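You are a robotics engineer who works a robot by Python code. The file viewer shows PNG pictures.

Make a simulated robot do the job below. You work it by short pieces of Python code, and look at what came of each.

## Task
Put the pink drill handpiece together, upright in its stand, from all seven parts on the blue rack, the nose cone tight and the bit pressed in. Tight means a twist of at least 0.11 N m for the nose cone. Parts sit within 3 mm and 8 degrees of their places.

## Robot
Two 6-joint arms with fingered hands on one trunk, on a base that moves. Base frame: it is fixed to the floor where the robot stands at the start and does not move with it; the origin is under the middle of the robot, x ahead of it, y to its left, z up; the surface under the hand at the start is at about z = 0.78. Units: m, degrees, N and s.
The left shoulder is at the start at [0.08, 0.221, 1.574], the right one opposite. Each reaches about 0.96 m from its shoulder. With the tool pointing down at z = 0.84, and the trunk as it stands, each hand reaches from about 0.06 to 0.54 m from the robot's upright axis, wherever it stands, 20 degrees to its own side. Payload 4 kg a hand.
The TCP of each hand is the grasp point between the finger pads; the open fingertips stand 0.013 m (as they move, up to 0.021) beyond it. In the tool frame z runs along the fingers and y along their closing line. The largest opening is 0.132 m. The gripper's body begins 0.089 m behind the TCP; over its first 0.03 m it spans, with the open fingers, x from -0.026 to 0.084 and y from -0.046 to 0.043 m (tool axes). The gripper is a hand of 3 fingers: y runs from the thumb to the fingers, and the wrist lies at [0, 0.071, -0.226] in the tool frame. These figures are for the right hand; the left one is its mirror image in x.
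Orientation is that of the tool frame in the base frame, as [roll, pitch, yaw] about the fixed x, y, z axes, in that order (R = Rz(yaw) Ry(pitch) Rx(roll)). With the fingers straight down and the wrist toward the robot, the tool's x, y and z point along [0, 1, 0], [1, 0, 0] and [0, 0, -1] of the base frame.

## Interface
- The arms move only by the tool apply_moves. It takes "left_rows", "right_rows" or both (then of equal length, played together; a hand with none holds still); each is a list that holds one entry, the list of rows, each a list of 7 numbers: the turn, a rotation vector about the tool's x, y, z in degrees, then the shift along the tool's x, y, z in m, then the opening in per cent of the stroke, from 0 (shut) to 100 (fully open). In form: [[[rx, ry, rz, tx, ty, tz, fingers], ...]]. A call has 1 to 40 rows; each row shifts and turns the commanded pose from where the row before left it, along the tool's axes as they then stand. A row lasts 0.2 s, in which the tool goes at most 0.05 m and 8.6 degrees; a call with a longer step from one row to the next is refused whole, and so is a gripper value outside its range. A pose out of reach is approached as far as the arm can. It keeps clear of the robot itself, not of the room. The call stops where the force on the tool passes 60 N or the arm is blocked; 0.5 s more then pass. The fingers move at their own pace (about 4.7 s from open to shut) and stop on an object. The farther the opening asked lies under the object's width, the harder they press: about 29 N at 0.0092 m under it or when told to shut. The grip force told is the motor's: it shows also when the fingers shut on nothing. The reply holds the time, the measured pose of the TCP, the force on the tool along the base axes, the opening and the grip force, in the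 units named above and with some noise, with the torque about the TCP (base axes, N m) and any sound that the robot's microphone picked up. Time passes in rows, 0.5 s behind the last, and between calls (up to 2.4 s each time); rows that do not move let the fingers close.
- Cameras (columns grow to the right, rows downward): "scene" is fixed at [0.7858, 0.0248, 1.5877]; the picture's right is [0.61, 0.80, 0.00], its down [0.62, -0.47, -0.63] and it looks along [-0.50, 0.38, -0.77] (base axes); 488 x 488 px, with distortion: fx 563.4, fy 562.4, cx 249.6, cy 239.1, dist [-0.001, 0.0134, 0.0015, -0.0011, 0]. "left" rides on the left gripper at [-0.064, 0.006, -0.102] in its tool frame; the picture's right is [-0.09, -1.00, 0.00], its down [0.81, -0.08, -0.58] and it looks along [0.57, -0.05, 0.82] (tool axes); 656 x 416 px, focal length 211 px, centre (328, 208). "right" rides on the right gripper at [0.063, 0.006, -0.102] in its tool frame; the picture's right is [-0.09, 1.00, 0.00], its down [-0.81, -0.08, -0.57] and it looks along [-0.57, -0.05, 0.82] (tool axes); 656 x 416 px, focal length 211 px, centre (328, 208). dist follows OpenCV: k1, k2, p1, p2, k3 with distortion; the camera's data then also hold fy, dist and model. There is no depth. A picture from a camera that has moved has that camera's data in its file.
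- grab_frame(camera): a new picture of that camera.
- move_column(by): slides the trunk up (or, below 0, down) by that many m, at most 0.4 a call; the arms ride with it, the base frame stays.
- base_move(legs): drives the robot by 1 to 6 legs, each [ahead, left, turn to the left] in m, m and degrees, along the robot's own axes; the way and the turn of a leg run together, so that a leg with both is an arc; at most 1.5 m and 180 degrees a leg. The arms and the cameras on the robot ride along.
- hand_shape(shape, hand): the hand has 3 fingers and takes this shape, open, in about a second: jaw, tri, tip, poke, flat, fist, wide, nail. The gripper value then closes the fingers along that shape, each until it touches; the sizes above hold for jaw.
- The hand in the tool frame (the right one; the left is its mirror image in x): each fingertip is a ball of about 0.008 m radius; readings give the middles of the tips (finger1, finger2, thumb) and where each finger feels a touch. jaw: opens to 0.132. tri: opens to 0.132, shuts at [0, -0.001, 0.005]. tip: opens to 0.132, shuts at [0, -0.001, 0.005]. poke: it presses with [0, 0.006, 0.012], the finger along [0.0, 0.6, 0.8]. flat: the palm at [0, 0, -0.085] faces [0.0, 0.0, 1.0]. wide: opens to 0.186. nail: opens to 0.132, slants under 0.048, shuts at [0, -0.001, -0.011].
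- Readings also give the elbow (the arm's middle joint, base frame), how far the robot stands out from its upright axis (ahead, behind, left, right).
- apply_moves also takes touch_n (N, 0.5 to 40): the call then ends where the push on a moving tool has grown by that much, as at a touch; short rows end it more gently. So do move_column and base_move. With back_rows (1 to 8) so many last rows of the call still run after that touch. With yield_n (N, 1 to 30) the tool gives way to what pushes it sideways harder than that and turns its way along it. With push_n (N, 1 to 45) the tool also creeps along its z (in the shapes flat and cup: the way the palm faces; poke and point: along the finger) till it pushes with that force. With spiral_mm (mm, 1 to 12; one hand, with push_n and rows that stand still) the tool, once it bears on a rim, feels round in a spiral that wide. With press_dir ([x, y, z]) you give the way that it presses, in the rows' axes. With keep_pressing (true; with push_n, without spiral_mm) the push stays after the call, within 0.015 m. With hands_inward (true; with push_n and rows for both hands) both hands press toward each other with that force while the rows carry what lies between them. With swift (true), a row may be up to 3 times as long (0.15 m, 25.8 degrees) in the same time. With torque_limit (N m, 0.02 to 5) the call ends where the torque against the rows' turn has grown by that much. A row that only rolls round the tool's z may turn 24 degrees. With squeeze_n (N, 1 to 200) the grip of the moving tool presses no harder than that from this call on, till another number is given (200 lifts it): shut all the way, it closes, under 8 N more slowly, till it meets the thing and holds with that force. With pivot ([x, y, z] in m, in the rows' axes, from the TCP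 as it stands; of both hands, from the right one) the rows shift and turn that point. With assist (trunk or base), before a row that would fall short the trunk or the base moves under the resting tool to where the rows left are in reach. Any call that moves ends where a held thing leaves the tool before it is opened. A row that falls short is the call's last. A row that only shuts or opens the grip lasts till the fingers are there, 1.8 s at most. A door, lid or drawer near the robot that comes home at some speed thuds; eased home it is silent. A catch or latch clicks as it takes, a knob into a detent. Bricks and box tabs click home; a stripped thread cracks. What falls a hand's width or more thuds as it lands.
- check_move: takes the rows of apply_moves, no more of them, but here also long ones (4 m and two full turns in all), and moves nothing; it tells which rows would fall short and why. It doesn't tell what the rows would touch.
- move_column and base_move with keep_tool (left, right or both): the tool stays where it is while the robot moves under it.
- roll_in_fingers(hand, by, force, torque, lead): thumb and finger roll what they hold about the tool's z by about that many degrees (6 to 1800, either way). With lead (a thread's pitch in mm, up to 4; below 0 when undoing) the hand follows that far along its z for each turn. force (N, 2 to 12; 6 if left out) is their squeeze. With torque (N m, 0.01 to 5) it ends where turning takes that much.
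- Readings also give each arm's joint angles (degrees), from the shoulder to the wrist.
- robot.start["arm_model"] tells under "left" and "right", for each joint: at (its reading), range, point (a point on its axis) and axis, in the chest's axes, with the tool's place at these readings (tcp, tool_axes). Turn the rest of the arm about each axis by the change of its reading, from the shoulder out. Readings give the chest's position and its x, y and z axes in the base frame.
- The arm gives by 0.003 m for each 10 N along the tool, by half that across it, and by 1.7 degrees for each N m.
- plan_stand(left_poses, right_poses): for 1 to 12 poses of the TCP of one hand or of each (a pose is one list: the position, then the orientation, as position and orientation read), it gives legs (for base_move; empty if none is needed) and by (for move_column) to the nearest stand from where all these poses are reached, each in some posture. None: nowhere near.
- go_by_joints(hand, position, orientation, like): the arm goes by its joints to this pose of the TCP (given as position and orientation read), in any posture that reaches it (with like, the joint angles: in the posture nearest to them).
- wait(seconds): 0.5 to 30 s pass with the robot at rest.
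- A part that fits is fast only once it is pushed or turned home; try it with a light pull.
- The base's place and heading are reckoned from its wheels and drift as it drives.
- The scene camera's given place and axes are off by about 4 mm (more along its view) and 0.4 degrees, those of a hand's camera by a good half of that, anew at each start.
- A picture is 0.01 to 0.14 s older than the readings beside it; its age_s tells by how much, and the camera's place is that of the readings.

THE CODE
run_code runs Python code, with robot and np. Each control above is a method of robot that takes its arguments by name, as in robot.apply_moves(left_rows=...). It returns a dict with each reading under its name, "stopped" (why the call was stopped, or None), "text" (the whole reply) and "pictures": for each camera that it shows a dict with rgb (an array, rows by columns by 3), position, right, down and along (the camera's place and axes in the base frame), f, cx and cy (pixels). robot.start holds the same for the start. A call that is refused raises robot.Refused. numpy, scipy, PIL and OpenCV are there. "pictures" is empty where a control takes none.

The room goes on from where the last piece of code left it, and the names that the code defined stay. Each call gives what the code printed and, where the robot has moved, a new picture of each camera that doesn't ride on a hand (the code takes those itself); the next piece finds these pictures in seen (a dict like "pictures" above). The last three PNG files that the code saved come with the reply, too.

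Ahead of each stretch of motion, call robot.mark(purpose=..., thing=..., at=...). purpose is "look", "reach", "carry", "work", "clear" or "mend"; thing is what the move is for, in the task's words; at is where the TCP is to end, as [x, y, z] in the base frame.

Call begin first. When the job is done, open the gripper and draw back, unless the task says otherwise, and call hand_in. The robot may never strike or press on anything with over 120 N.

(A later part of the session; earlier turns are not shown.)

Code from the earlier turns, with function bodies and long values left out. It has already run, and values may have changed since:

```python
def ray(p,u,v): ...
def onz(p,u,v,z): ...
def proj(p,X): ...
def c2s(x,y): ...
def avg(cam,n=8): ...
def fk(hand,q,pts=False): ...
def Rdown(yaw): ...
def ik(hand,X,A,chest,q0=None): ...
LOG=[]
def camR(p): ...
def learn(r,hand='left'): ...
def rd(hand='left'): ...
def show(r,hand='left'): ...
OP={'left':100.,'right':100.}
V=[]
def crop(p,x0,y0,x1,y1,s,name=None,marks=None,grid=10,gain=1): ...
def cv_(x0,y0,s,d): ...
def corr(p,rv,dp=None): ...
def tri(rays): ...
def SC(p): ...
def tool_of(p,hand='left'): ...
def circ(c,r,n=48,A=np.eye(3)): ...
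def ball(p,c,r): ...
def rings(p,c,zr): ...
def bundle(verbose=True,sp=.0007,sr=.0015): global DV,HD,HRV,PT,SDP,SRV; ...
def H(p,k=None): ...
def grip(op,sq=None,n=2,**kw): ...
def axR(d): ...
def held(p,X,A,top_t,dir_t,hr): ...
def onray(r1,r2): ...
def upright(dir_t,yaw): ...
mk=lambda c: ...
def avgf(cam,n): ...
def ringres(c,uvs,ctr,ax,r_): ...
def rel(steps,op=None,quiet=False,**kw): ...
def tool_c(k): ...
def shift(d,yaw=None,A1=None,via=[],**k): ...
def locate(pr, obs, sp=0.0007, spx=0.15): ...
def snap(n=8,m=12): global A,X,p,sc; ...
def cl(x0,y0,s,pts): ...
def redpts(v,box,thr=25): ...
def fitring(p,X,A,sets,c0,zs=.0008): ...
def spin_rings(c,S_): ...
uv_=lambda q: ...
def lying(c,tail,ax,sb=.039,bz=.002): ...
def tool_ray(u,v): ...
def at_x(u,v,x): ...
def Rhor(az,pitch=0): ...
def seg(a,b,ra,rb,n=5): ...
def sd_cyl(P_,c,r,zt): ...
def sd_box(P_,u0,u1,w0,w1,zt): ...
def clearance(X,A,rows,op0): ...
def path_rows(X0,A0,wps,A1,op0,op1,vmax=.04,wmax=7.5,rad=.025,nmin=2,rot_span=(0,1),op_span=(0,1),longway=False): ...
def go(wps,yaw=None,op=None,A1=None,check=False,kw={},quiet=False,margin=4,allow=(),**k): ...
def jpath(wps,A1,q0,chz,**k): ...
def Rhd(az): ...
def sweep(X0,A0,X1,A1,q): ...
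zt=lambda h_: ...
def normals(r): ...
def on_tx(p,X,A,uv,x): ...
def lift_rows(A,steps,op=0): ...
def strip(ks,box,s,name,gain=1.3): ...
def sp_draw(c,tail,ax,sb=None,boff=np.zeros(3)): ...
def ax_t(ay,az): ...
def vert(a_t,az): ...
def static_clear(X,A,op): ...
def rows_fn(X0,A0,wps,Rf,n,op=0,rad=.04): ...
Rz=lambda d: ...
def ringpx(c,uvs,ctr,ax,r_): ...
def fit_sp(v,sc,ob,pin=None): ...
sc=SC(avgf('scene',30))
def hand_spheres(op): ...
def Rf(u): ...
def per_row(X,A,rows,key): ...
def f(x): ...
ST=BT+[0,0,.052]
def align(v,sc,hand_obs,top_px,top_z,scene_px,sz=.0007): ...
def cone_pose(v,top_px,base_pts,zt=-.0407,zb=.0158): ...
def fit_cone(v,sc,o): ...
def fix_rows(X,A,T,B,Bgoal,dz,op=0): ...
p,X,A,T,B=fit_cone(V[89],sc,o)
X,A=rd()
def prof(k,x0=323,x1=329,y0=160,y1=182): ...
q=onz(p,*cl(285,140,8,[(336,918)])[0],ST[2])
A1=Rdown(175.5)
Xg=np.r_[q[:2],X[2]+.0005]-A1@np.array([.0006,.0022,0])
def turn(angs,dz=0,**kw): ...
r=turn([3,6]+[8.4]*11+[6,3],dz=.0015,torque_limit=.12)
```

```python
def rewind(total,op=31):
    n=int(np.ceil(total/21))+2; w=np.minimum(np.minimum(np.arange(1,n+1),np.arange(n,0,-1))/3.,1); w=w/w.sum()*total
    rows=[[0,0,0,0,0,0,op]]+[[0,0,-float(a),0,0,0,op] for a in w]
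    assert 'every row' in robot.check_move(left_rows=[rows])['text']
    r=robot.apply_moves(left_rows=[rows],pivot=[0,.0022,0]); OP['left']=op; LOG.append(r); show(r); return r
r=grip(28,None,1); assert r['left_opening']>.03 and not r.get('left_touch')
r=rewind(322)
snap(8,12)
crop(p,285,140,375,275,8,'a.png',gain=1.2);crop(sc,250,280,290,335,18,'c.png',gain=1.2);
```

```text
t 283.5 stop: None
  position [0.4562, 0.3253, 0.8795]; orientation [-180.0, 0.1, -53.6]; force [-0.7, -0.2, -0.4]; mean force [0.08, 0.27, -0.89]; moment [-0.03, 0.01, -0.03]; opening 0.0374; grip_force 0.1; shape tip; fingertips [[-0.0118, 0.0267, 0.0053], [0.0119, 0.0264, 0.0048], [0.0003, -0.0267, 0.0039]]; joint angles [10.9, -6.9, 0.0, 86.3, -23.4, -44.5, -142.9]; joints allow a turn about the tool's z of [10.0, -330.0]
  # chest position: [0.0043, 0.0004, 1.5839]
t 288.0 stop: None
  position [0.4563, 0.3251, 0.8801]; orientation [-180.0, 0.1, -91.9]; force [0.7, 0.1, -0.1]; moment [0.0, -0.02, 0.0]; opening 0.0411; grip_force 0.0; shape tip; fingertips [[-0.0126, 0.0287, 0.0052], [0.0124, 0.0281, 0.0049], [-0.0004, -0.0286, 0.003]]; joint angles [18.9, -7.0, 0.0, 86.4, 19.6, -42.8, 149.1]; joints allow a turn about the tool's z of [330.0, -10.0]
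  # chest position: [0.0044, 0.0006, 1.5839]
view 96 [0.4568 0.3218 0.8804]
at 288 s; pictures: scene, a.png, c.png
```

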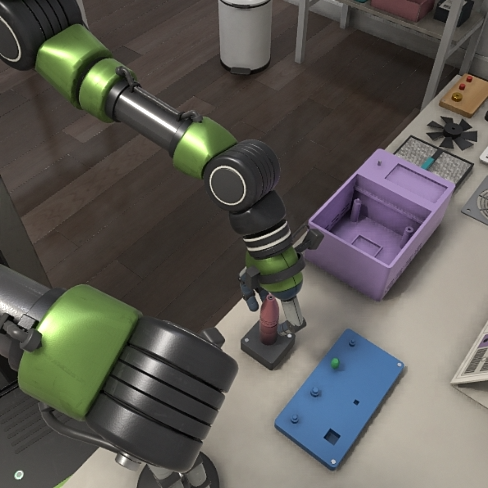

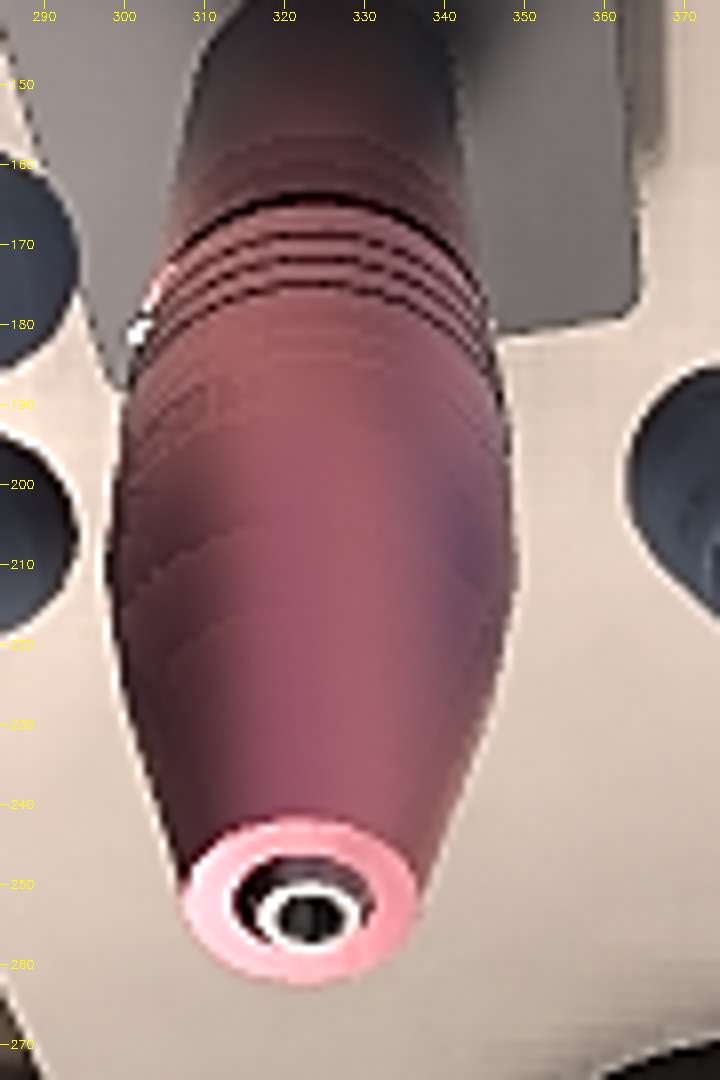

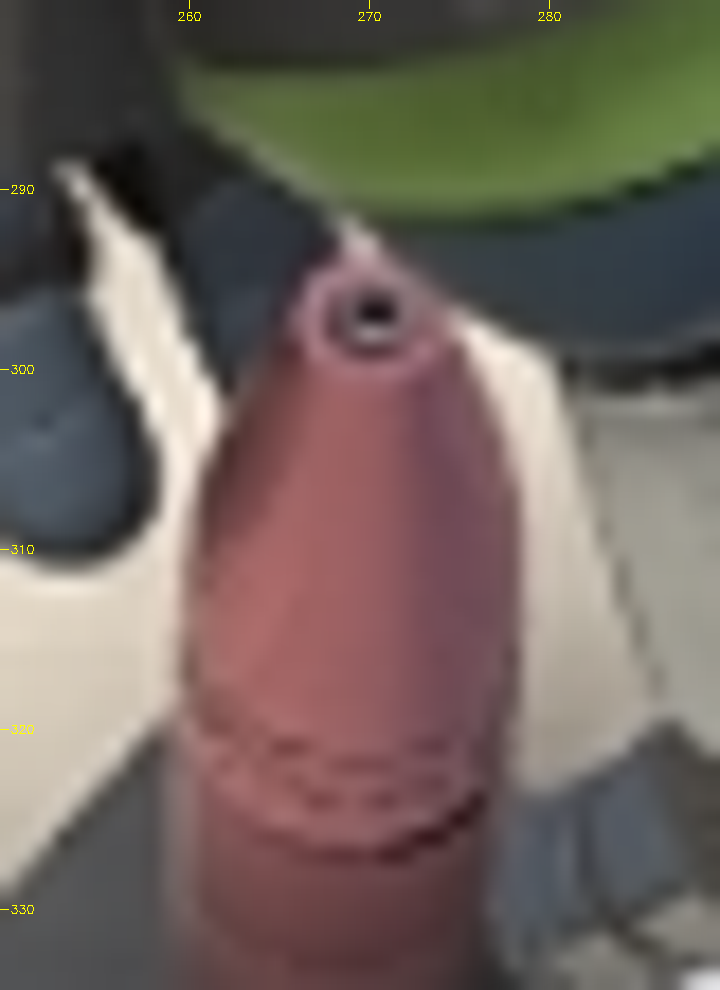

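```python
r=robot.apply_moves(left_rows=[[[0,0,0,0,.0007,.0005,0],[0,0,0,0,0,0,0],[0,0,0,0,0,0,0]]],squeeze_n=16); OP['left']=0; LOG.append(r); show(r)
r=turn([3,6]+[8.4]*36+[6,3],dz=.0014,torque_limit=.08)
snap(8,12)
print(np.round(prof(len(V)-1)).astype(int))
crop(p,285,140,375,275,8,'a.png',gain=1.2);crop(sc,250,280,290,335,18,'c.png',gain=1.2);
```

```text
t 289.7 stop: None
  position [0.4553, 0.3238, 0.8779]; orientation [179.8, 0.0, -92.0]; force [0.4, 0.7, 0.0]; mean force [-0.15, -0.25, -0.11]; moment [0.01, 0.05, 0.01]; opening 0.0208; grip_force 16.3; shape tip; fingertips [[-0.0121, 0.0158, 0.0055], [0.0123, 0.0169, 0.0048], [0.0002, -0.0187, 0.0029]]; touch [[-0.0078, 0.0119, 0.0049], [0.0083, 0.0116, 0.0053], [0.0, -0.012, 0.0035]]; joint angles [19.1, -7.1, 0.0, 86.3, 19.7, -42.9, 148.8]; joints allow a turn about the tool's z of [330.0, -10.0]
  # chest position: [0.0045, 0.0006, 1.5839]
t 298.2 stop: None
  position [0.4548, 0.3255, 0.8783]; orientation [179.8, 0.2, -52.3]; force [-0.1, -3.5, 0.7]; moment [-0.02, -0.01, 0.01]; opening 0.0204; grip_force 16.3; shape tip; fingertips [[-0.0121, 0.0158, 0.0055], [0.0123, 0.0169, 0.0048], [0.0005, -0.0188, 0.0029]]; touch [[-0.0081, 0.0112, 0.0053], [0.0092, 0.0124, 0.0049], [-0.0001, -0.0122, 0.0024]]; joint angles [10.7, -6.7, 0.0, 85.8, -24.6, -45.0, -140.8]; joints allow a turn about the tool's z of [10.0, -330.0]
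  # chest position: [0.0046, 0.0, 1.5839]
    [-12.1  15.8   5.5] [ 4.  -4.6 -0.2] wedge -2.0
    [12.3 16.9  4.8] [-3.1 -4.5  0.1] wedge 1.0
    [  0.5 -18.8   2.9] [-0.6  6.6 -0.5] wedge -4.0
view 97 [0.4547 0.3242 0.8778]
[ 76  71  72  75  82  54 113 121 125  91 107 128  97 100 125 113  62 125 121 124 125 129]
at 298 s; pictures: scene, a.png, c.png
```

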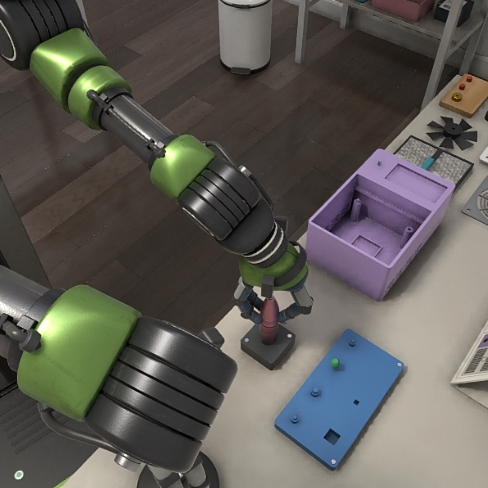

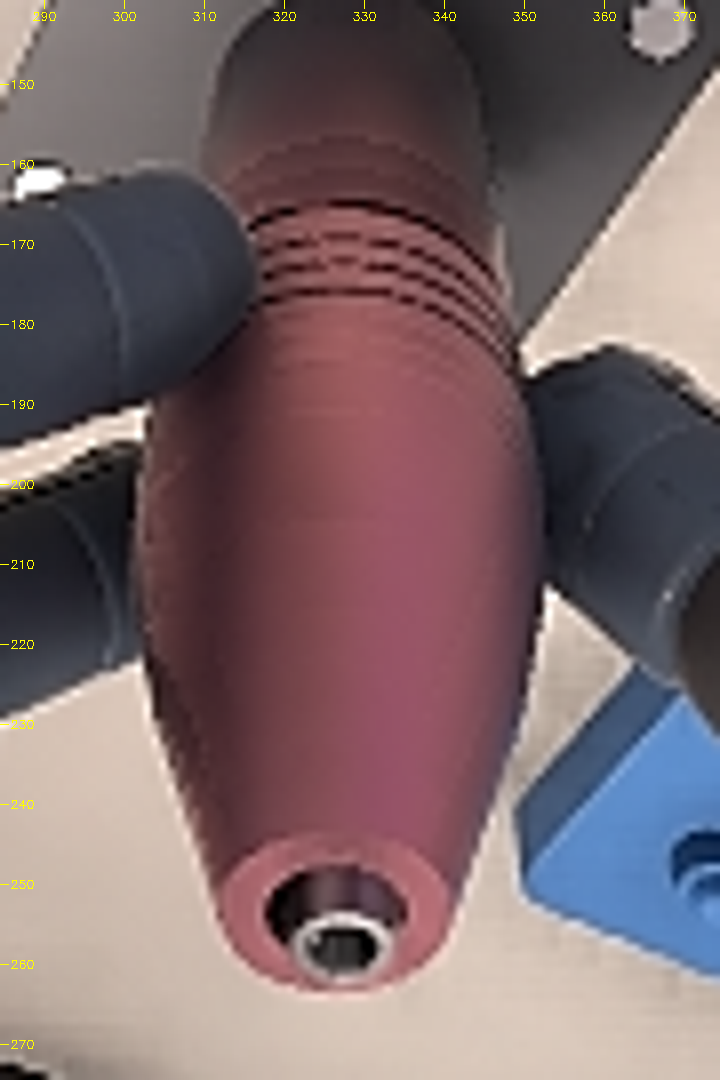

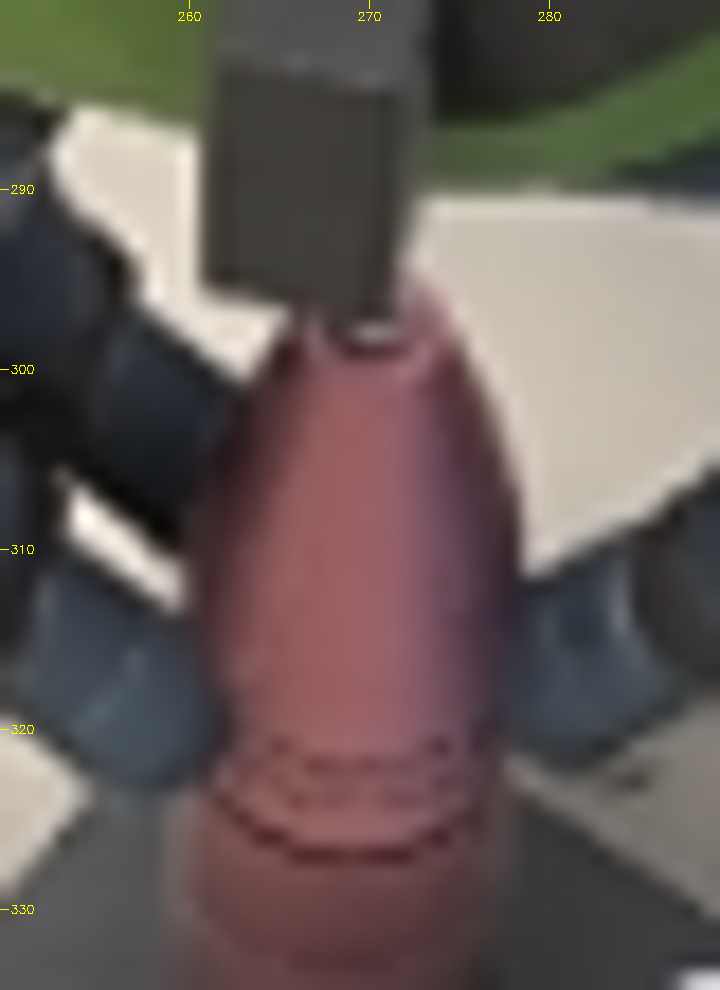

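```python
r=grip(28,None,1); assert r['left_opening']>.03 and not r.get('left_touch')
r=rewind(320)
snap(6,2); crop(p,285,140,375,275,8,'b.png',gain=1.2)
r=robot.apply_moves(left_rows=[[[0,0,0,0,-.0003,0,0],[0,0,0,0,0,0,0],[0,0,0,0,0,0,0]]],squeeze_n=18); OP['left']=0; LOG.append(r); show(r)
r=turn([3,6]+[8.4]*36+[6,3],dz=.001,torque_limit=.08)
snap(8,12)
print(np.round(prof(len(V)-1)).astype(int))
crop(p,285,140,375,275,8,'a.png',gain=1.2);crop(sc,250,280,290,335,18,'c.png',gain=1.2);
```

```text
t 299.4 stop: None
  position [0.4547, 0.3255, 0.8784]; orientation [-179.9, 0.1, -52.3]; force [0.3, 0.7, 0.3]; mean force [-0.02, -1.44, -0.58]; moment [0.01, 0.03, 0.01]; opening 0.0361; grip_force 0.1; shape tip; fingertips [[-0.012, 0.026, 0.0056], [0.0109, 0.0277, 0.0056], [0.0005, -0.0269, 0.0042]]; joint angles [10.7, -6.8, 0.0, 86.0, -24.6, -45.0, -140.9]; joints allow a turn about the tool's z of [10.0, -330.0]
  # chest position: [0.0043, 0.0004, 1.5839]
t 304.1 stop: None
  position [0.4557, 0.3234, 0.8787]; orientation [179.9, -0.1, -92.3]; force [0.1, 0.3, -0.5]; moment [-0.04, 0.0, 0.02]; opening 0.0409; grip_force 0.1; shape tip; fingertips [[-0.0115, 0.029, 0.0053], [0.0123, 0.0283, 0.0057], [-0.0002, -0.0284, 0.0042]]; joint angles [19.1, -7.0, 0.0, 86.3, 20.1, -43.1, 148.4]; joints allow a turn about the tool's z of [330.0, -10.0]
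  # chest position: [0.0044, 0.0006, 1.5839]
view 98 [0.4569 0.3217 0.879 ]
t 306.1 stop: None
  position [0.4558, 0.3233, 0.8784]; orientation [179.9, -0.1, -92.4]; force [2.2, -0.7, 0.4]; mean force [2.61, -0.46, -0.13]; moment [0.03, -0.01, 0.01]; opening 0.0196; grip_force 17.8; shape tip; fingertips [[-0.012, 0.017, 0.0054], [0.0121, 0.0167, 0.0053], [-0.0001, -0.0169, 0.0045]]; touch [[-0.008, 0.0135, 0.0047], [0.008, 0.0129, 0.0047], [-0.0002, -0.0106, 0.0046]]; joint angles [19.1, -7.0, 0.0, 86.3, 20.2, -43.1, 148.2]; joints allow a turn about the tool's z of [330.0, -10.0]
  # chest position: [0.0047, 0.0004, 1.5839]
t 314.6 stop: None
  position [0.4557, 0.3245, 0.8784]; orientation [-179.9, 0.3, -52.5]; force [1.6, 0.7, -0.2]; moment [0.01, 0.0, 0.06]; opening 0.0196; grip_force 18.1; shape tip; fingertips [[-0.012, 0.017, 0.0054], [0.0121, 0.0167, 0.0053], [-0.0001, -0.0169, 0.0045]]; touch [[-0.0087, 0.0123, 0.0048], [0.0073, 0.0127, 0.0049], [0.0003, -0.011, 0.0044]]; joint angles [10.6, -6.7, 0.0, 86.0, -24.6, -45.0, -141.1]; joints allow a turn about the tool's z of [10.0, -330.0]
  # chest position: [0.0045, 0.0021, 1.5831]
    [-12.   17.    5.4] [ 3.3 -4.7 -0.6] wedge -7.0
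    [12.1 16.7  5.3] [-4.8 -4.  -0.4] wedge -6.0
    [ -0.1 -16.9   4.5] [ 0.4  5.9 -0.1] wedge -1.0
view 99 [0.4563 0.3238 0.8789]
[ 73  77  85  42 136 130 139  50 139 140  52 139 139  61 131 132 138 132 136 140 138 138]
at 315 s; pictures: scene, b.png, a.png, c.png
```

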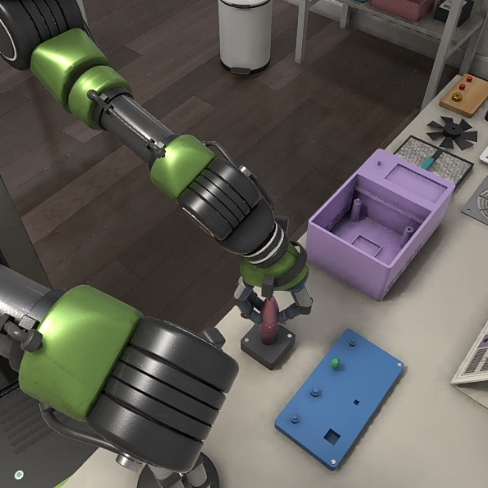

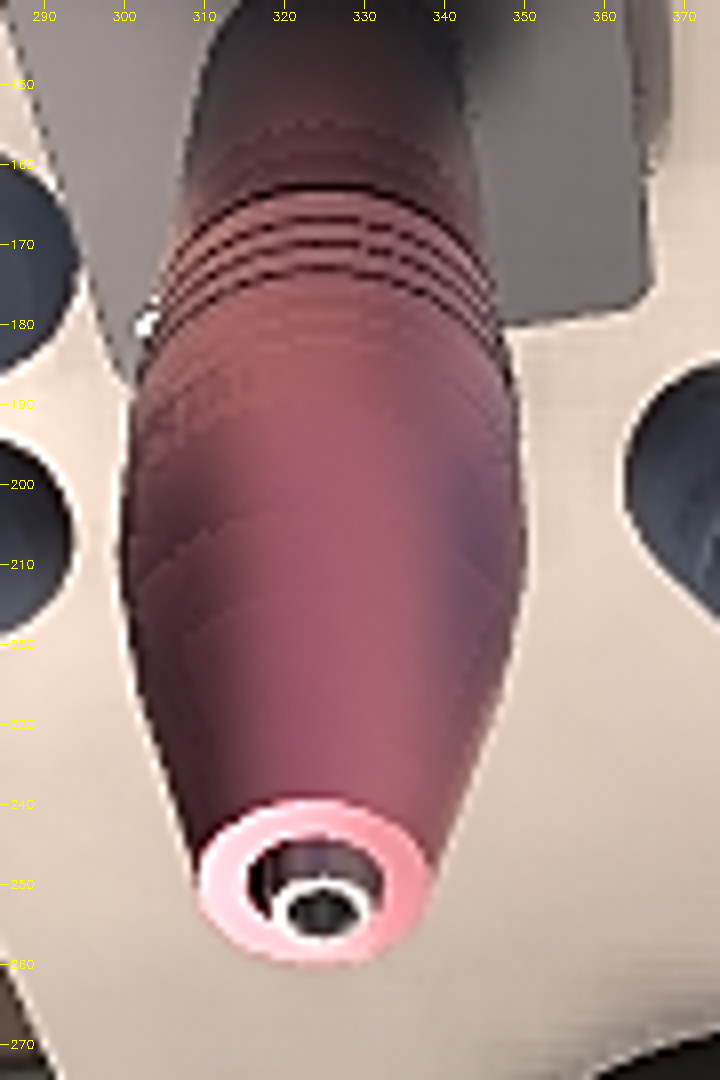

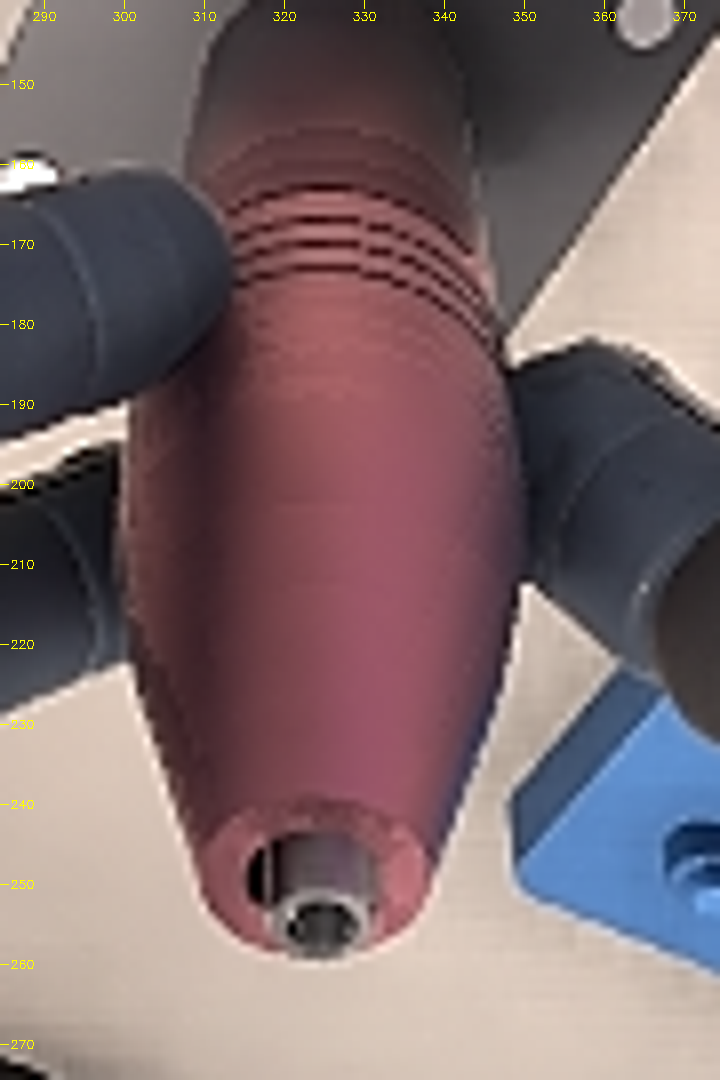

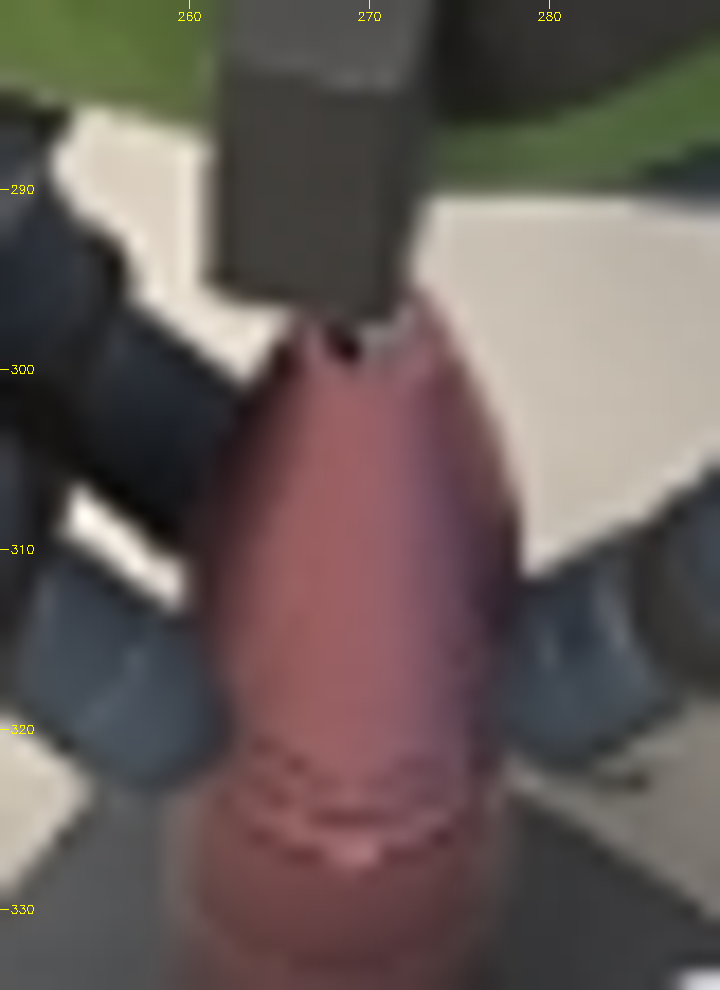

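```python
r=turn([3,3,3,0,0,0],torque_limit=.12)
g_=robot.grab_frame(camera='left'); print([k for k in g_.keys()],g_['text'][:300])
```

```text
t 315.8 stop: None
  position [0.4559, 0.3245, 0.8781]; orientation [179.9, 0.1, -61.5]; force [2.2, -2.4, 0.9]; mean force [1.93, -1.98, 0.21]; moment [0.0, -0.02, 0.0]; opening 0.0196; grip_force 18.0; shape tip; fingertips [[-0.012, 0.017, 0.0054], [0.0121, 0.0167, 0.0053], [-0.0001, -0.0169, 0.0045]]; touch [[-0.0081, 0.0132, 0.0051], [0.008, 0.0131, 0.0052], [0.0, -0.0106, 0.0046]]; joint angles [12.6, -7.2, 0.0, 86.4, -15.6, -41.2, -155.9]; joints allow a turn about the tool's z of [0.0, -340.0]
  # chest position: [0.0049, 0.0007, 1.5847]
    [-12.   17.    5.4] [ 3.9 -3.8 -0.3] wedge -5.0
    [12.1 16.7  5.3] [-4.1 -3.6 -0.1] wedge -2.0
    [ -0.1 -16.9   4.5] [0.1 6.3 0.1] wedge 1.0
['stopped', 'text', 'taken', 'pictures'] taken
at 316 s; pictures: scene
```

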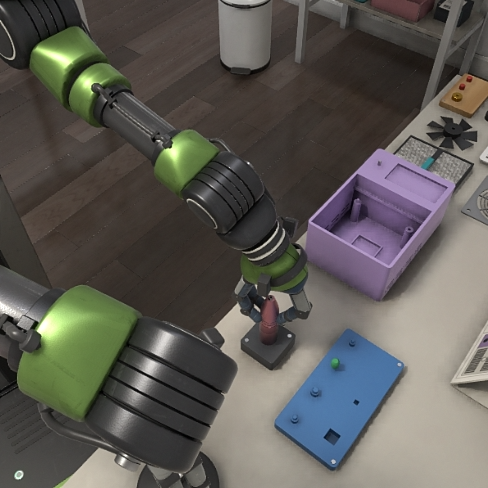

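```python
r=grip(28,None,1); assert r['left_opening']>.03 and not r.get('left_touch')
r=rewind(260)
snap(6,8); crop(p,285,140,375,275,8,'b.png',gain=1.2);crop(sc,250,280,290,335,18,'c.png',gain=1.2);
```

```text
t 317.0 stop: None
  position [0.4556, 0.3248, 0.8785]; orientation [179.9, 0.2, -61.5]; force [0.2, 0.5, 0.3]; mean force [0.74, -1.01, 0.0]; moment [0.02, -0.02, 0.0]; opening 0.0376; grip_force 0.0; shape tip; fingertips [[-0.0124, 0.0254, 0.0041], [0.0119, 0.028, 0.0043], [-0.0004, -0.0277, 0.004]]; joint angles [12.5, -7.2, 0.0, 86.4, -15.7, -41.4, -155.9]; joints allow a turn about the tool's z of [0.0, -340.0]
  # chest position: [0.0041, 0.0019, 1.5839]
t 320.8 stop: None
  position [0.4532, 0.3214, 0.8786]; orientation [179.9, -0.2, -161.7]; force [1.0, 0.3, 0.0]; moment [0.01, -0.01, -0.02]; opening 0.0409; grip_force 0.0; shape tip; fingertips [[-0.012, 0.0278, 0.0049], [0.0132, 0.0288, 0.005], [0.0003, -0.0292, 0.003]]; joint angles [25.5, 3.5, 0.0, 75.1, 39.6, -85.9, 77.2]; joints allow a turn about the tool's z of [270.0, -80.0]
  # chest position: [0.0043, 0.0021, 1.5839]
view 100 [0.4545 0.3204 0.8792]
at 321 s; pictures: scene, b.png, c.png
```

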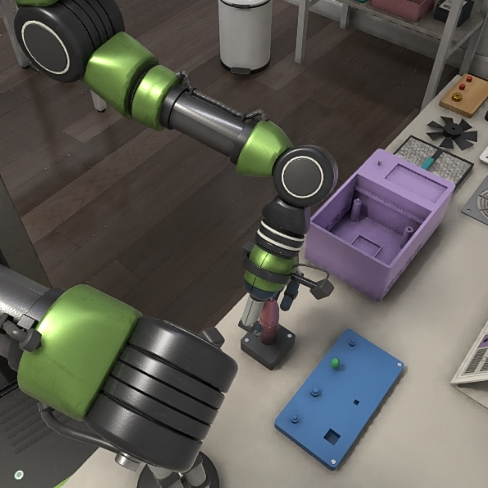

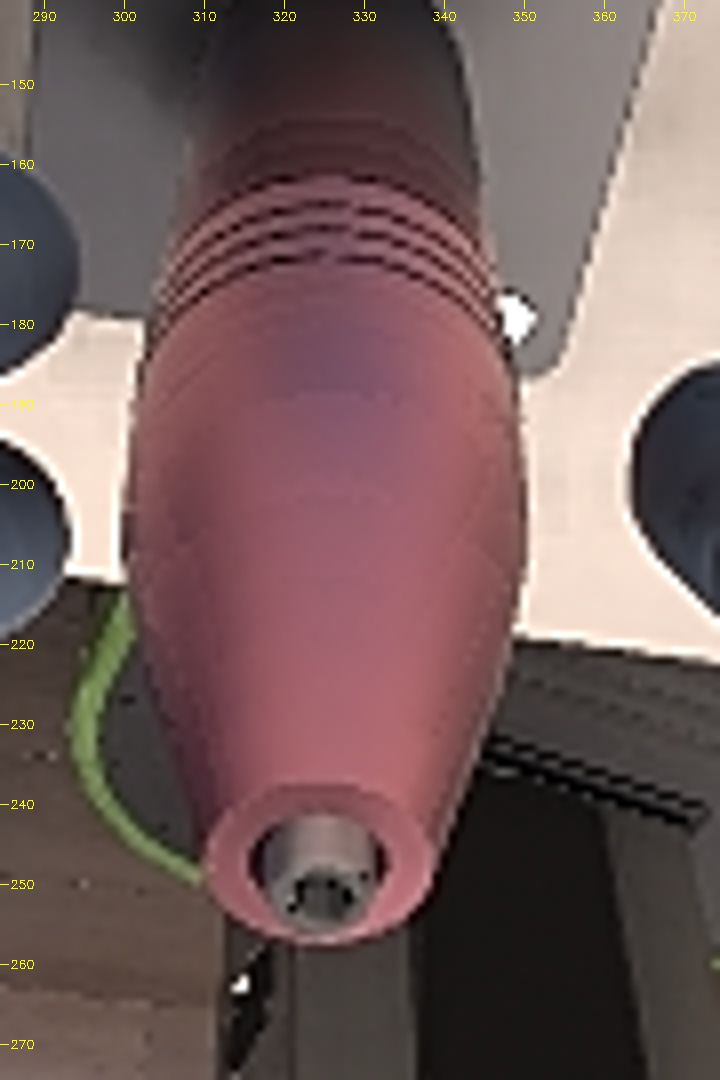

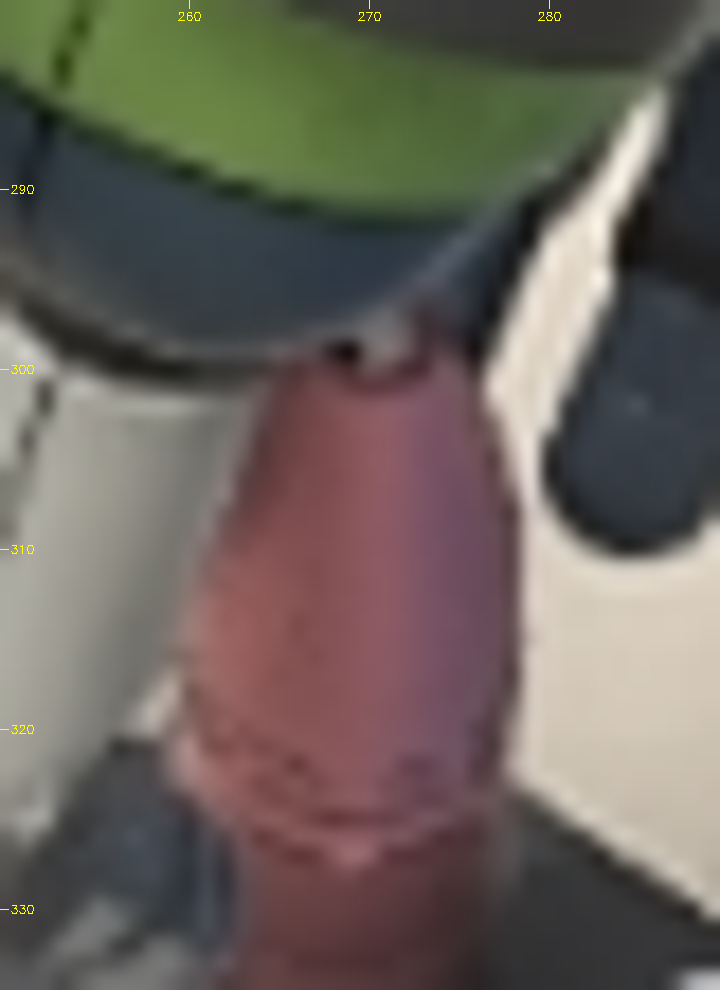

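```python
r=robot.apply_moves(left_rows=[[[0,0,0,-.0004,0,.002,0],[0,0,0,0,0,0,0],[0,0,0,0,0,0,0]]],squeeze_n=24); OP['left']=0; LOG.append(r); show(r)
r=turn([2,4]+[6]*37+[3],dz=.001,torque_limit=.10)
snap(8,12)
print(np.round(prof(len(V)-1)).astype(int))
crop(p,285,140,375,275,8,'a.png',gain=1.2);
```

```text
t 321.9 stop: None
  position [0.4547, 0.3213, 0.8765]; orientation [180.0, -0.1, -161.9]; force [0.9, 1.1, 0.8]; mean force [0.16, -0.19, -0.06]; moment [-0.01, 0.02, 0.02]; opening 0.02; grip_force 12.5; shape tip; fingertips [[-0.0122, 0.0194, 0.0054], [0.0118, 0.0189, 0.0051], [-0.0003, -0.0202, 0.0055]]; touch [[-0.0069, 0.0143, 0.0049], [0.0082, 0.0121, 0.0045], [-0.0007, -0.0117, 0.005]]; joint angles [25.5, 3.5, 0.0, 74.6, 39.6, -85.6, 76.8]; joints allow a turn about the tool's z of [270.0, -80.0]
  # chest position: [0.0044, 0.002, 1.5839]
t 330.8 stop: None
  position [0.4558, 0.3257, 0.8758]; orientation [-179.8, 0.2, -32.9]; force [3.8, -0.8, -0.2]; moment [-0.04, 0.0, 0.06]; opening 0.0199; grip_force 24.5; shape tip; fingertips [[-0.0119, 0.0168, 0.0034], [0.012, 0.0176, 0.004], [0.0007, -0.0168, 0.0025]]; touch [[-0.0076, 0.0131, 0.0042], [0.009, 0.0134, 0.0043], [-0.0001, -0.0114, 0.0028]]; joint angles [7.4, -4.4, 0.0, 83.2, -36.7, -56.1, -115.4]; joints allow a turn about the tool's z of [30.0, -310.0]
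  # chest position: [0.0059, 0.0026, 1.5846]
    [-11.9  16.8   3.4] [ 4.3 -3.7  0.8] wedge 12.0
    [12.  17.6  4. ] [-3.  -4.2  0.3] wedge 4.0
    [  0.7 -16.8   2.5] [-0.8  5.4  0.3] wedge 3.0
view 101 [0.4561 0.3262 0.8758]
[ 80  74  80  81  99 132 127 135  60 132 136  60 127 132  89 103 130 128 134 134 135 134]
at 331 s; pictures: scene, a.png
```

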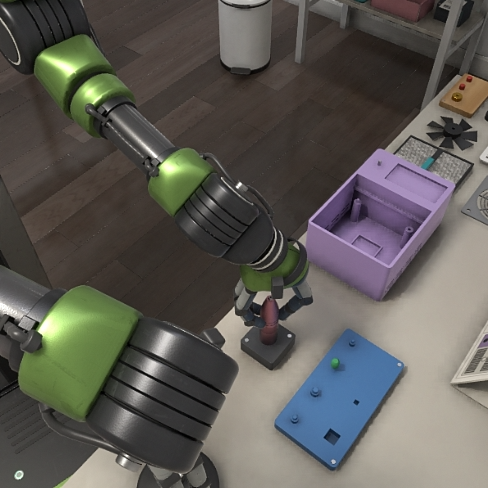

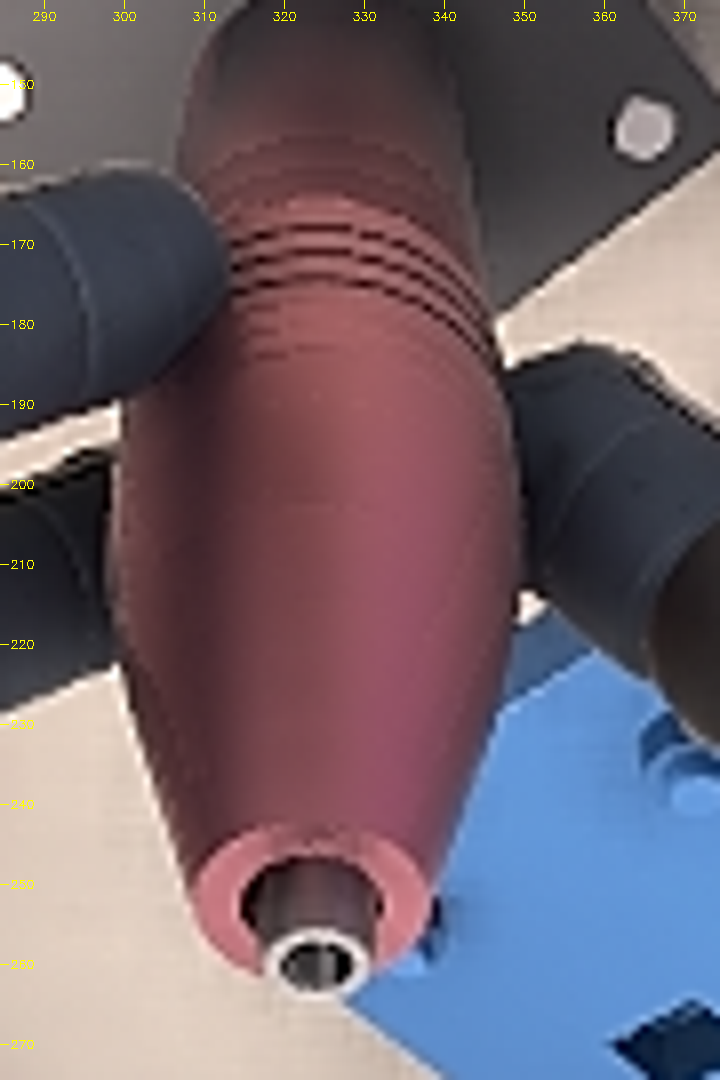

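```python
r=turn([2]+[3]*8+[2],dz=.001,torque_limit=.11)
```

```text
t 333.1 stop: None
  position [0.456, 0.3254, 0.8758]; orientation [179.9, 0.1, -60.4]; force [1.8, -0.8, 0.4]; moment [0.03, -0.01, 0.07]; opening 0.019; grip_force 24.0; shape tip; fingertips [[-0.0119, 0.0168, 0.0034], [0.012, 0.0176, 0.004], [0.0005, -0.0172, 0.0037]]; touch [[-0.008, 0.0135, 0.0041], [0.0088, 0.0118, 0.0045], [0.0003, -0.0106, 0.0046]]; joint angles [12.3, -7.1, 0.0, 86.0, -16.9, -41.3, -153.8]; joints allow a turn about the tool's z of [10.0, -340.0]
  # chest position: [0.0054, 0.0028, 1.5846]
    [-11.9  16.8   3.4] [ 3.9 -3.3  0.7] wedge 12.0
    [12.  17.6  4. ] [-3.2 -5.8  0.5] wedge 5.0
    [  0.5 -17.2   3.7] [-0.2  6.6  0.9] wedge 8.0
at 333 s; pictures: scene
```

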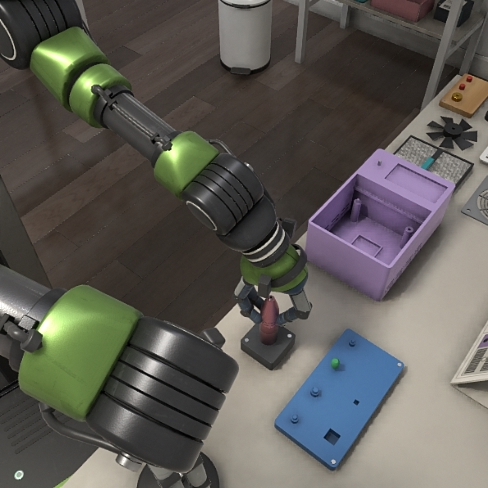

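```python
r=grip(25,None,1); assert r['left_opening']>.028 and not r.get('left_touch')
r=rewind(110,op=27)
r=grip(0,29,4)
snap(6,2); crop(p,285,140,375,275,8,'b.png',gain=1.2)
r=turn([2]+[4]*22+[2],dz=.001,torque_limit=.13)
snap(8,12)
crop(p,285,140,375,275,8,'a.png',gain=1.2);
```

```text
t 334.4 stop: None
  position [0.4555, 0.3245, 0.8769]; orientation [179.8, 0.2, -60.5]; force [-0.4, -0.3, -0.1]; mean force [0.75, -0.33, -1.2]; moment [0.01, 0.0, -0.02]; opening 0.0344; grip_force 0.0; shape tip; fingertips [[-0.0112, 0.0238, 0.0047], [0.0119, 0.0246, 0.0041], [0.0005, -0.0264, 0.0043]]; joint angles [12.2, -7.1, 0.0, 86.0, -16.8, -41.6, -154.0]; joints allow a turn about the tool's z of [10.0, -340.0]
  # chest position: [0.0045, 0.002, 1.583]
t 336.7 stop: None
  position [0.451, 0.3255, 0.8761]; orientation [180.0, -0.2, 49.4]; force [0.2, -0.1, 0.7]; moment [0.04, -0.02, 0.01]; opening 0.0373; grip_force 0.1; shape tip; fingertips [[-0.0118, 0.026, 0.0048], [0.0119, 0.0256, 0.0053], [0.0003, -0.0271, 0.0042]]; joint angles [7.7, 9.8, 0.0, 66.8, -29.8, -103.5, -48.4]; joints allow a turn about the tool's z of [120.0, -230.0]
  # chest position: [0.004, 0.0023, 1.5833]
t 339.4 stop: None
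  position [0.4512, 0.3255, 0.8756]; orientation [179.8, 0.0, 49.2]; force [-1.4, -0.7, -0.6]; mean force [-0.27, -0.29, 0.24]; moment [-0.07, -0.03, -0.05]; opening 0.0215; grip_force 28.9; shape tip; fingertips [[-0.0125, 0.0183, 0.0043], [0.0127, 0.0182, 0.0042], [-0.0007, -0.0144, 0.0039]]; touch [[-0.0083, 0.0135, 0.0039], [0.01, 0.0146, 0.004], [0.0, -0.0102, 0.0036]]; joint angles [7.8, 9.8, 0.0, 66.7, -29.8, -103.3, -48.6]; joints allow a turn about the tool's z of [120.0, -230.0]
  # chest position: [0.0041, 0.0024, 1.5832]
view 102 [0.4507 0.3267 0.8771]
t 342.4 stop: stopped in row 12 (left hand): the torque grew by the amount asked; the commanded pose is now the measured one
  position [0.4523, 0.327, 0.8753]; orientation [180.0, 0.1, 9.4]; force [-1.6, 1.9, 0.2]; moment [-0.05, -0.04, 0.07]; opening 0.0214; grip_force 29.7; shape tip; fingertips [[-0.0115, 0.0169, 0.0042], [0.0127, 0.0182, 0.0042], [0.0002, -0.0166, 0.0033]]; touch [[-0.0084, 0.0125, 0.0039], [0.0092, 0.0126, 0.0036], [0.0003, -0.0097, 0.003]]; joint angles [5.3, 2.9, 0.0, 75.2, -40.2, -83.4, -79.1]; joints allow a turn about the tool's z of [80.0, -270.0]
  # chest position: [0.0035, 0.0024, 1.5833]
  # stopped in row 12 (left hand): the torque grew by the amount asked; the commanded pose is now the measured one
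    [-11.5  16.9   4.2] [ 3.1 -4.4 -0.3] wedge -4.0
    [12.7 18.2  4.2] [-3.5 -5.6 -0.6] wedge -6.0
    [  0.2 -16.6   3.3] [ 0.1  6.9 -0.3] wedge -2.0
view 103 [0.4516 0.3266 0.8763]
at 342 s; pictures: scene, b.png, a.png
```

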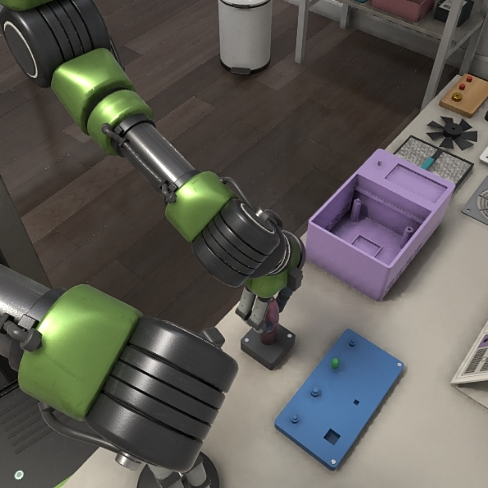

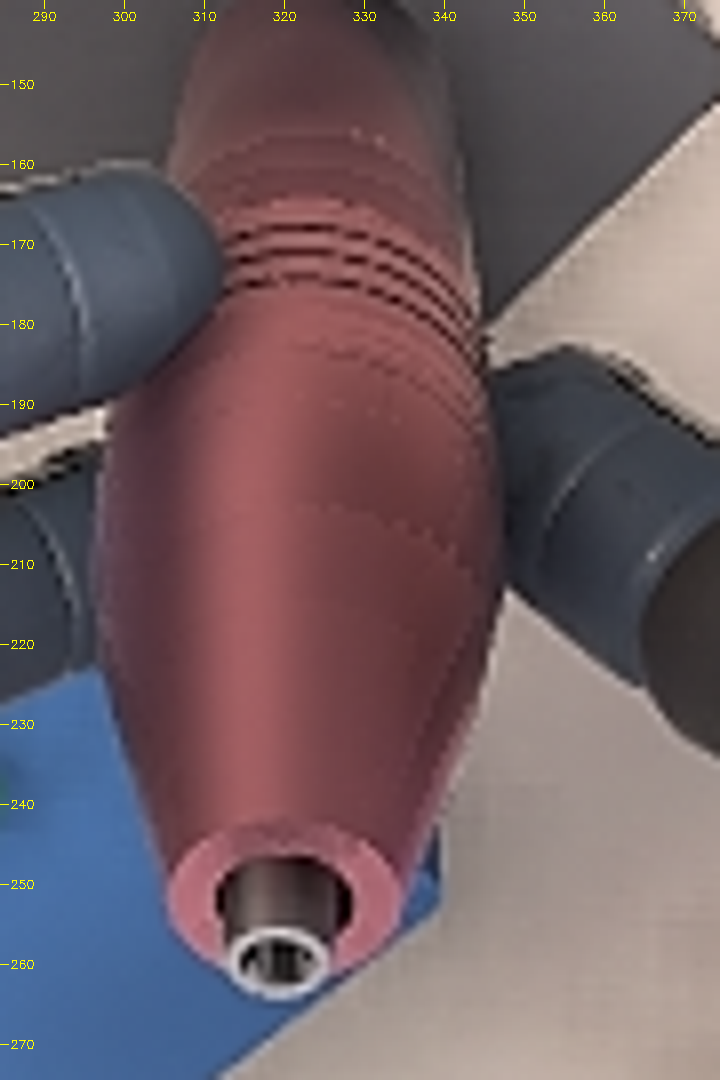

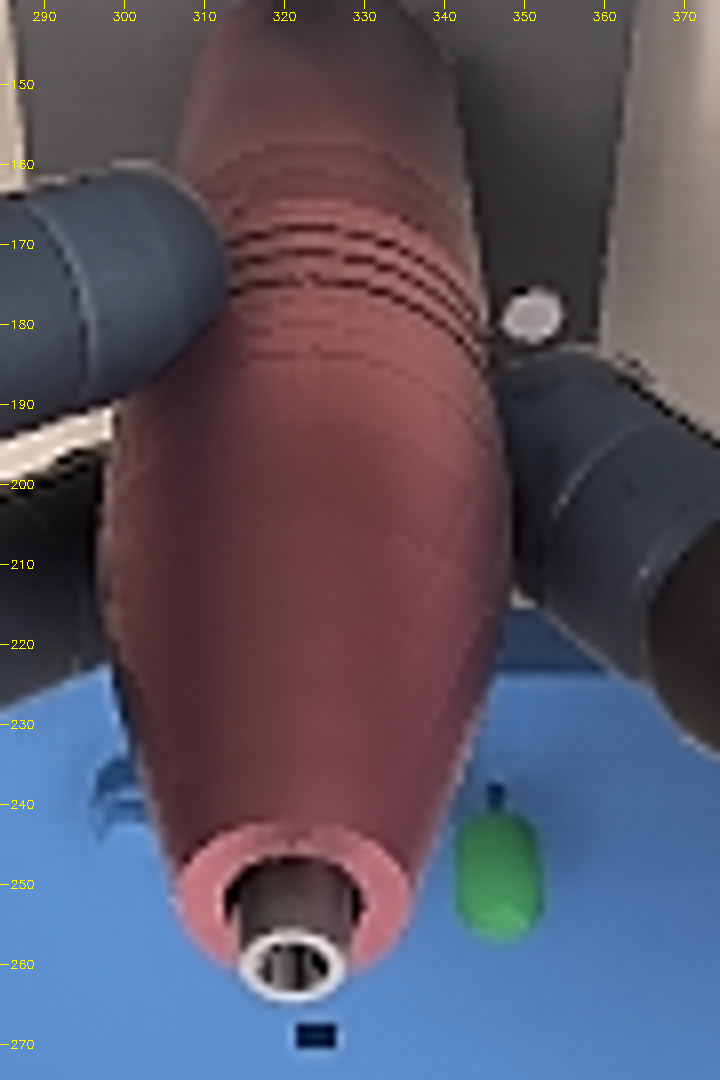

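```python
r=turn([1.5]*4,torque_limit=.14)
ms=[r['left_moment'][2]]
for i in range(2):
    r=robot.wait(seconds=.5); ms.append(r['left_moment'][2])
print(ms,r['left_force'])
```

```text
t 344.0 stop: None
  position [0.4526, 0.327, 0.8752]; orientation [179.9, -0.3, 3.4]; force [1.0, 2.7, 0.5]; moment [-0.06, 0.02, 0.18]; opening 0.0214; grip_force 29.8; shape tip; fingertips [[-0.0115, 0.0169, 0.0042], [0.0127, 0.0182, 0.0042], [0.0002, -0.0166, 0.0033]]; touch [[-0.0082, 0.0131, 0.0036], [0.0094, 0.0132, 0.004], [0.0002, -0.0103, 0.0027]]; joint angles [5.2, 1.6, 0.0, 76.7, -40.8, -79.6, -83.5]; joints allow a turn about the tool's z of [70.0, -270.0]
  # chest position: [0.0049, 0.002, 1.5837]
    [-11.5  16.9   4.2] [ 3.3 -3.8 -0.6] wedge -9.0
    [12.7 18.2  4.2] [-3.3 -5.  -0.2] wedge -2.0
    [  0.2 -16.6   3.3] [ 0.   6.3 -0.6] wedge -5.0
[0.18, 0.15, 0.14] [0.3, 3.6, 0.8]
at 345 s; pictures: scene
```

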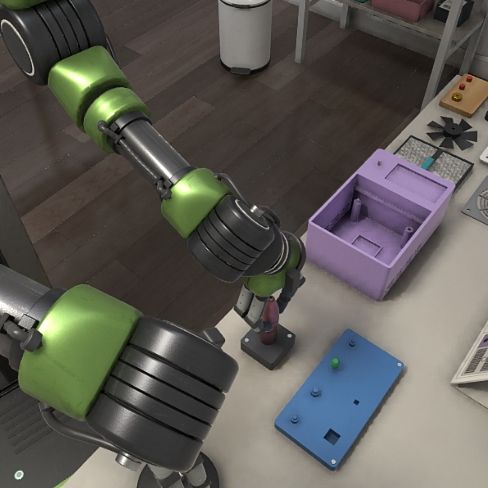

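```python
r=turn([1.5,1.5],torque_limit=.08)
ms=[r['left_moment'][2]]
r=robot.wait(seconds=.5); ms.append(r['left_moment'][2]); show(r)
print(ms)
```

```text
t 345.8 stop: None
  position [0.4528, 0.3271, 0.8752]; orientation [179.9, 0.0, 0.5]; force [0.2, 1.4, 0.3]; moment [-0.05, 0.01, 0.18]; opening 0.0214; grip_force 28.9; shape tip; fingertips [[-0.0116, 0.0178, 0.0044], [0.0127, 0.0182, 0.0042], [0.0002, -0.0166, 0.0033]]; touch [[-0.0078, 0.0137, 0.0038], [0.009, 0.0143, 0.0039], [-0.0003, -0.0103, 0.0029]]; joint angles [5.3, 1.3, 0.0, 77.1, -40.9, -78.0, -85.9]; joints allow a turn about the tool's z of [70.0, -280.0]
  # chest position: [0.0047, 0.0017, 1.5837]
    [-11.6  17.8   4.4] [ 3.8 -4.1 -0.6] wedge -8.0
    [12.7 18.2  4.2] [-3.7 -3.9 -0.3] wedge -4.0
    [  0.2 -16.6   3.3] [-0.5  6.3 -0.4] wedge -4.0
t 346.3 stop: None
  position [0.4528, 0.3271, 0.8752]; orientation [179.9, 0.1, 0.4]; force [0.1, 1.2, 0.4]; mean force [-0.75, 0.8, -0.23]; moment [-0.04, 0.0, 0.18]; opening 0.0214; grip_force 29.6; shape tip; fingertips [[-0.0116, 0.0178, 0.0044], [0.0127, 0.0182, 0.0042], [0.0002, -0.0166, 0.0033]]; touch [[-0.0076, 0.0129, 0.0037], [0.0085, 0.0142, 0.0046], [0.0004, -0.0098, 0.0033]]; joint angles [5.3, 1.3, 0.0, 77.0, -40.9, -77.9, -86.0]
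  # chest position: [0.0038, 0.0016, 1.5831]
[0.18, 0.18]
at 346 s; pictures: scene
```

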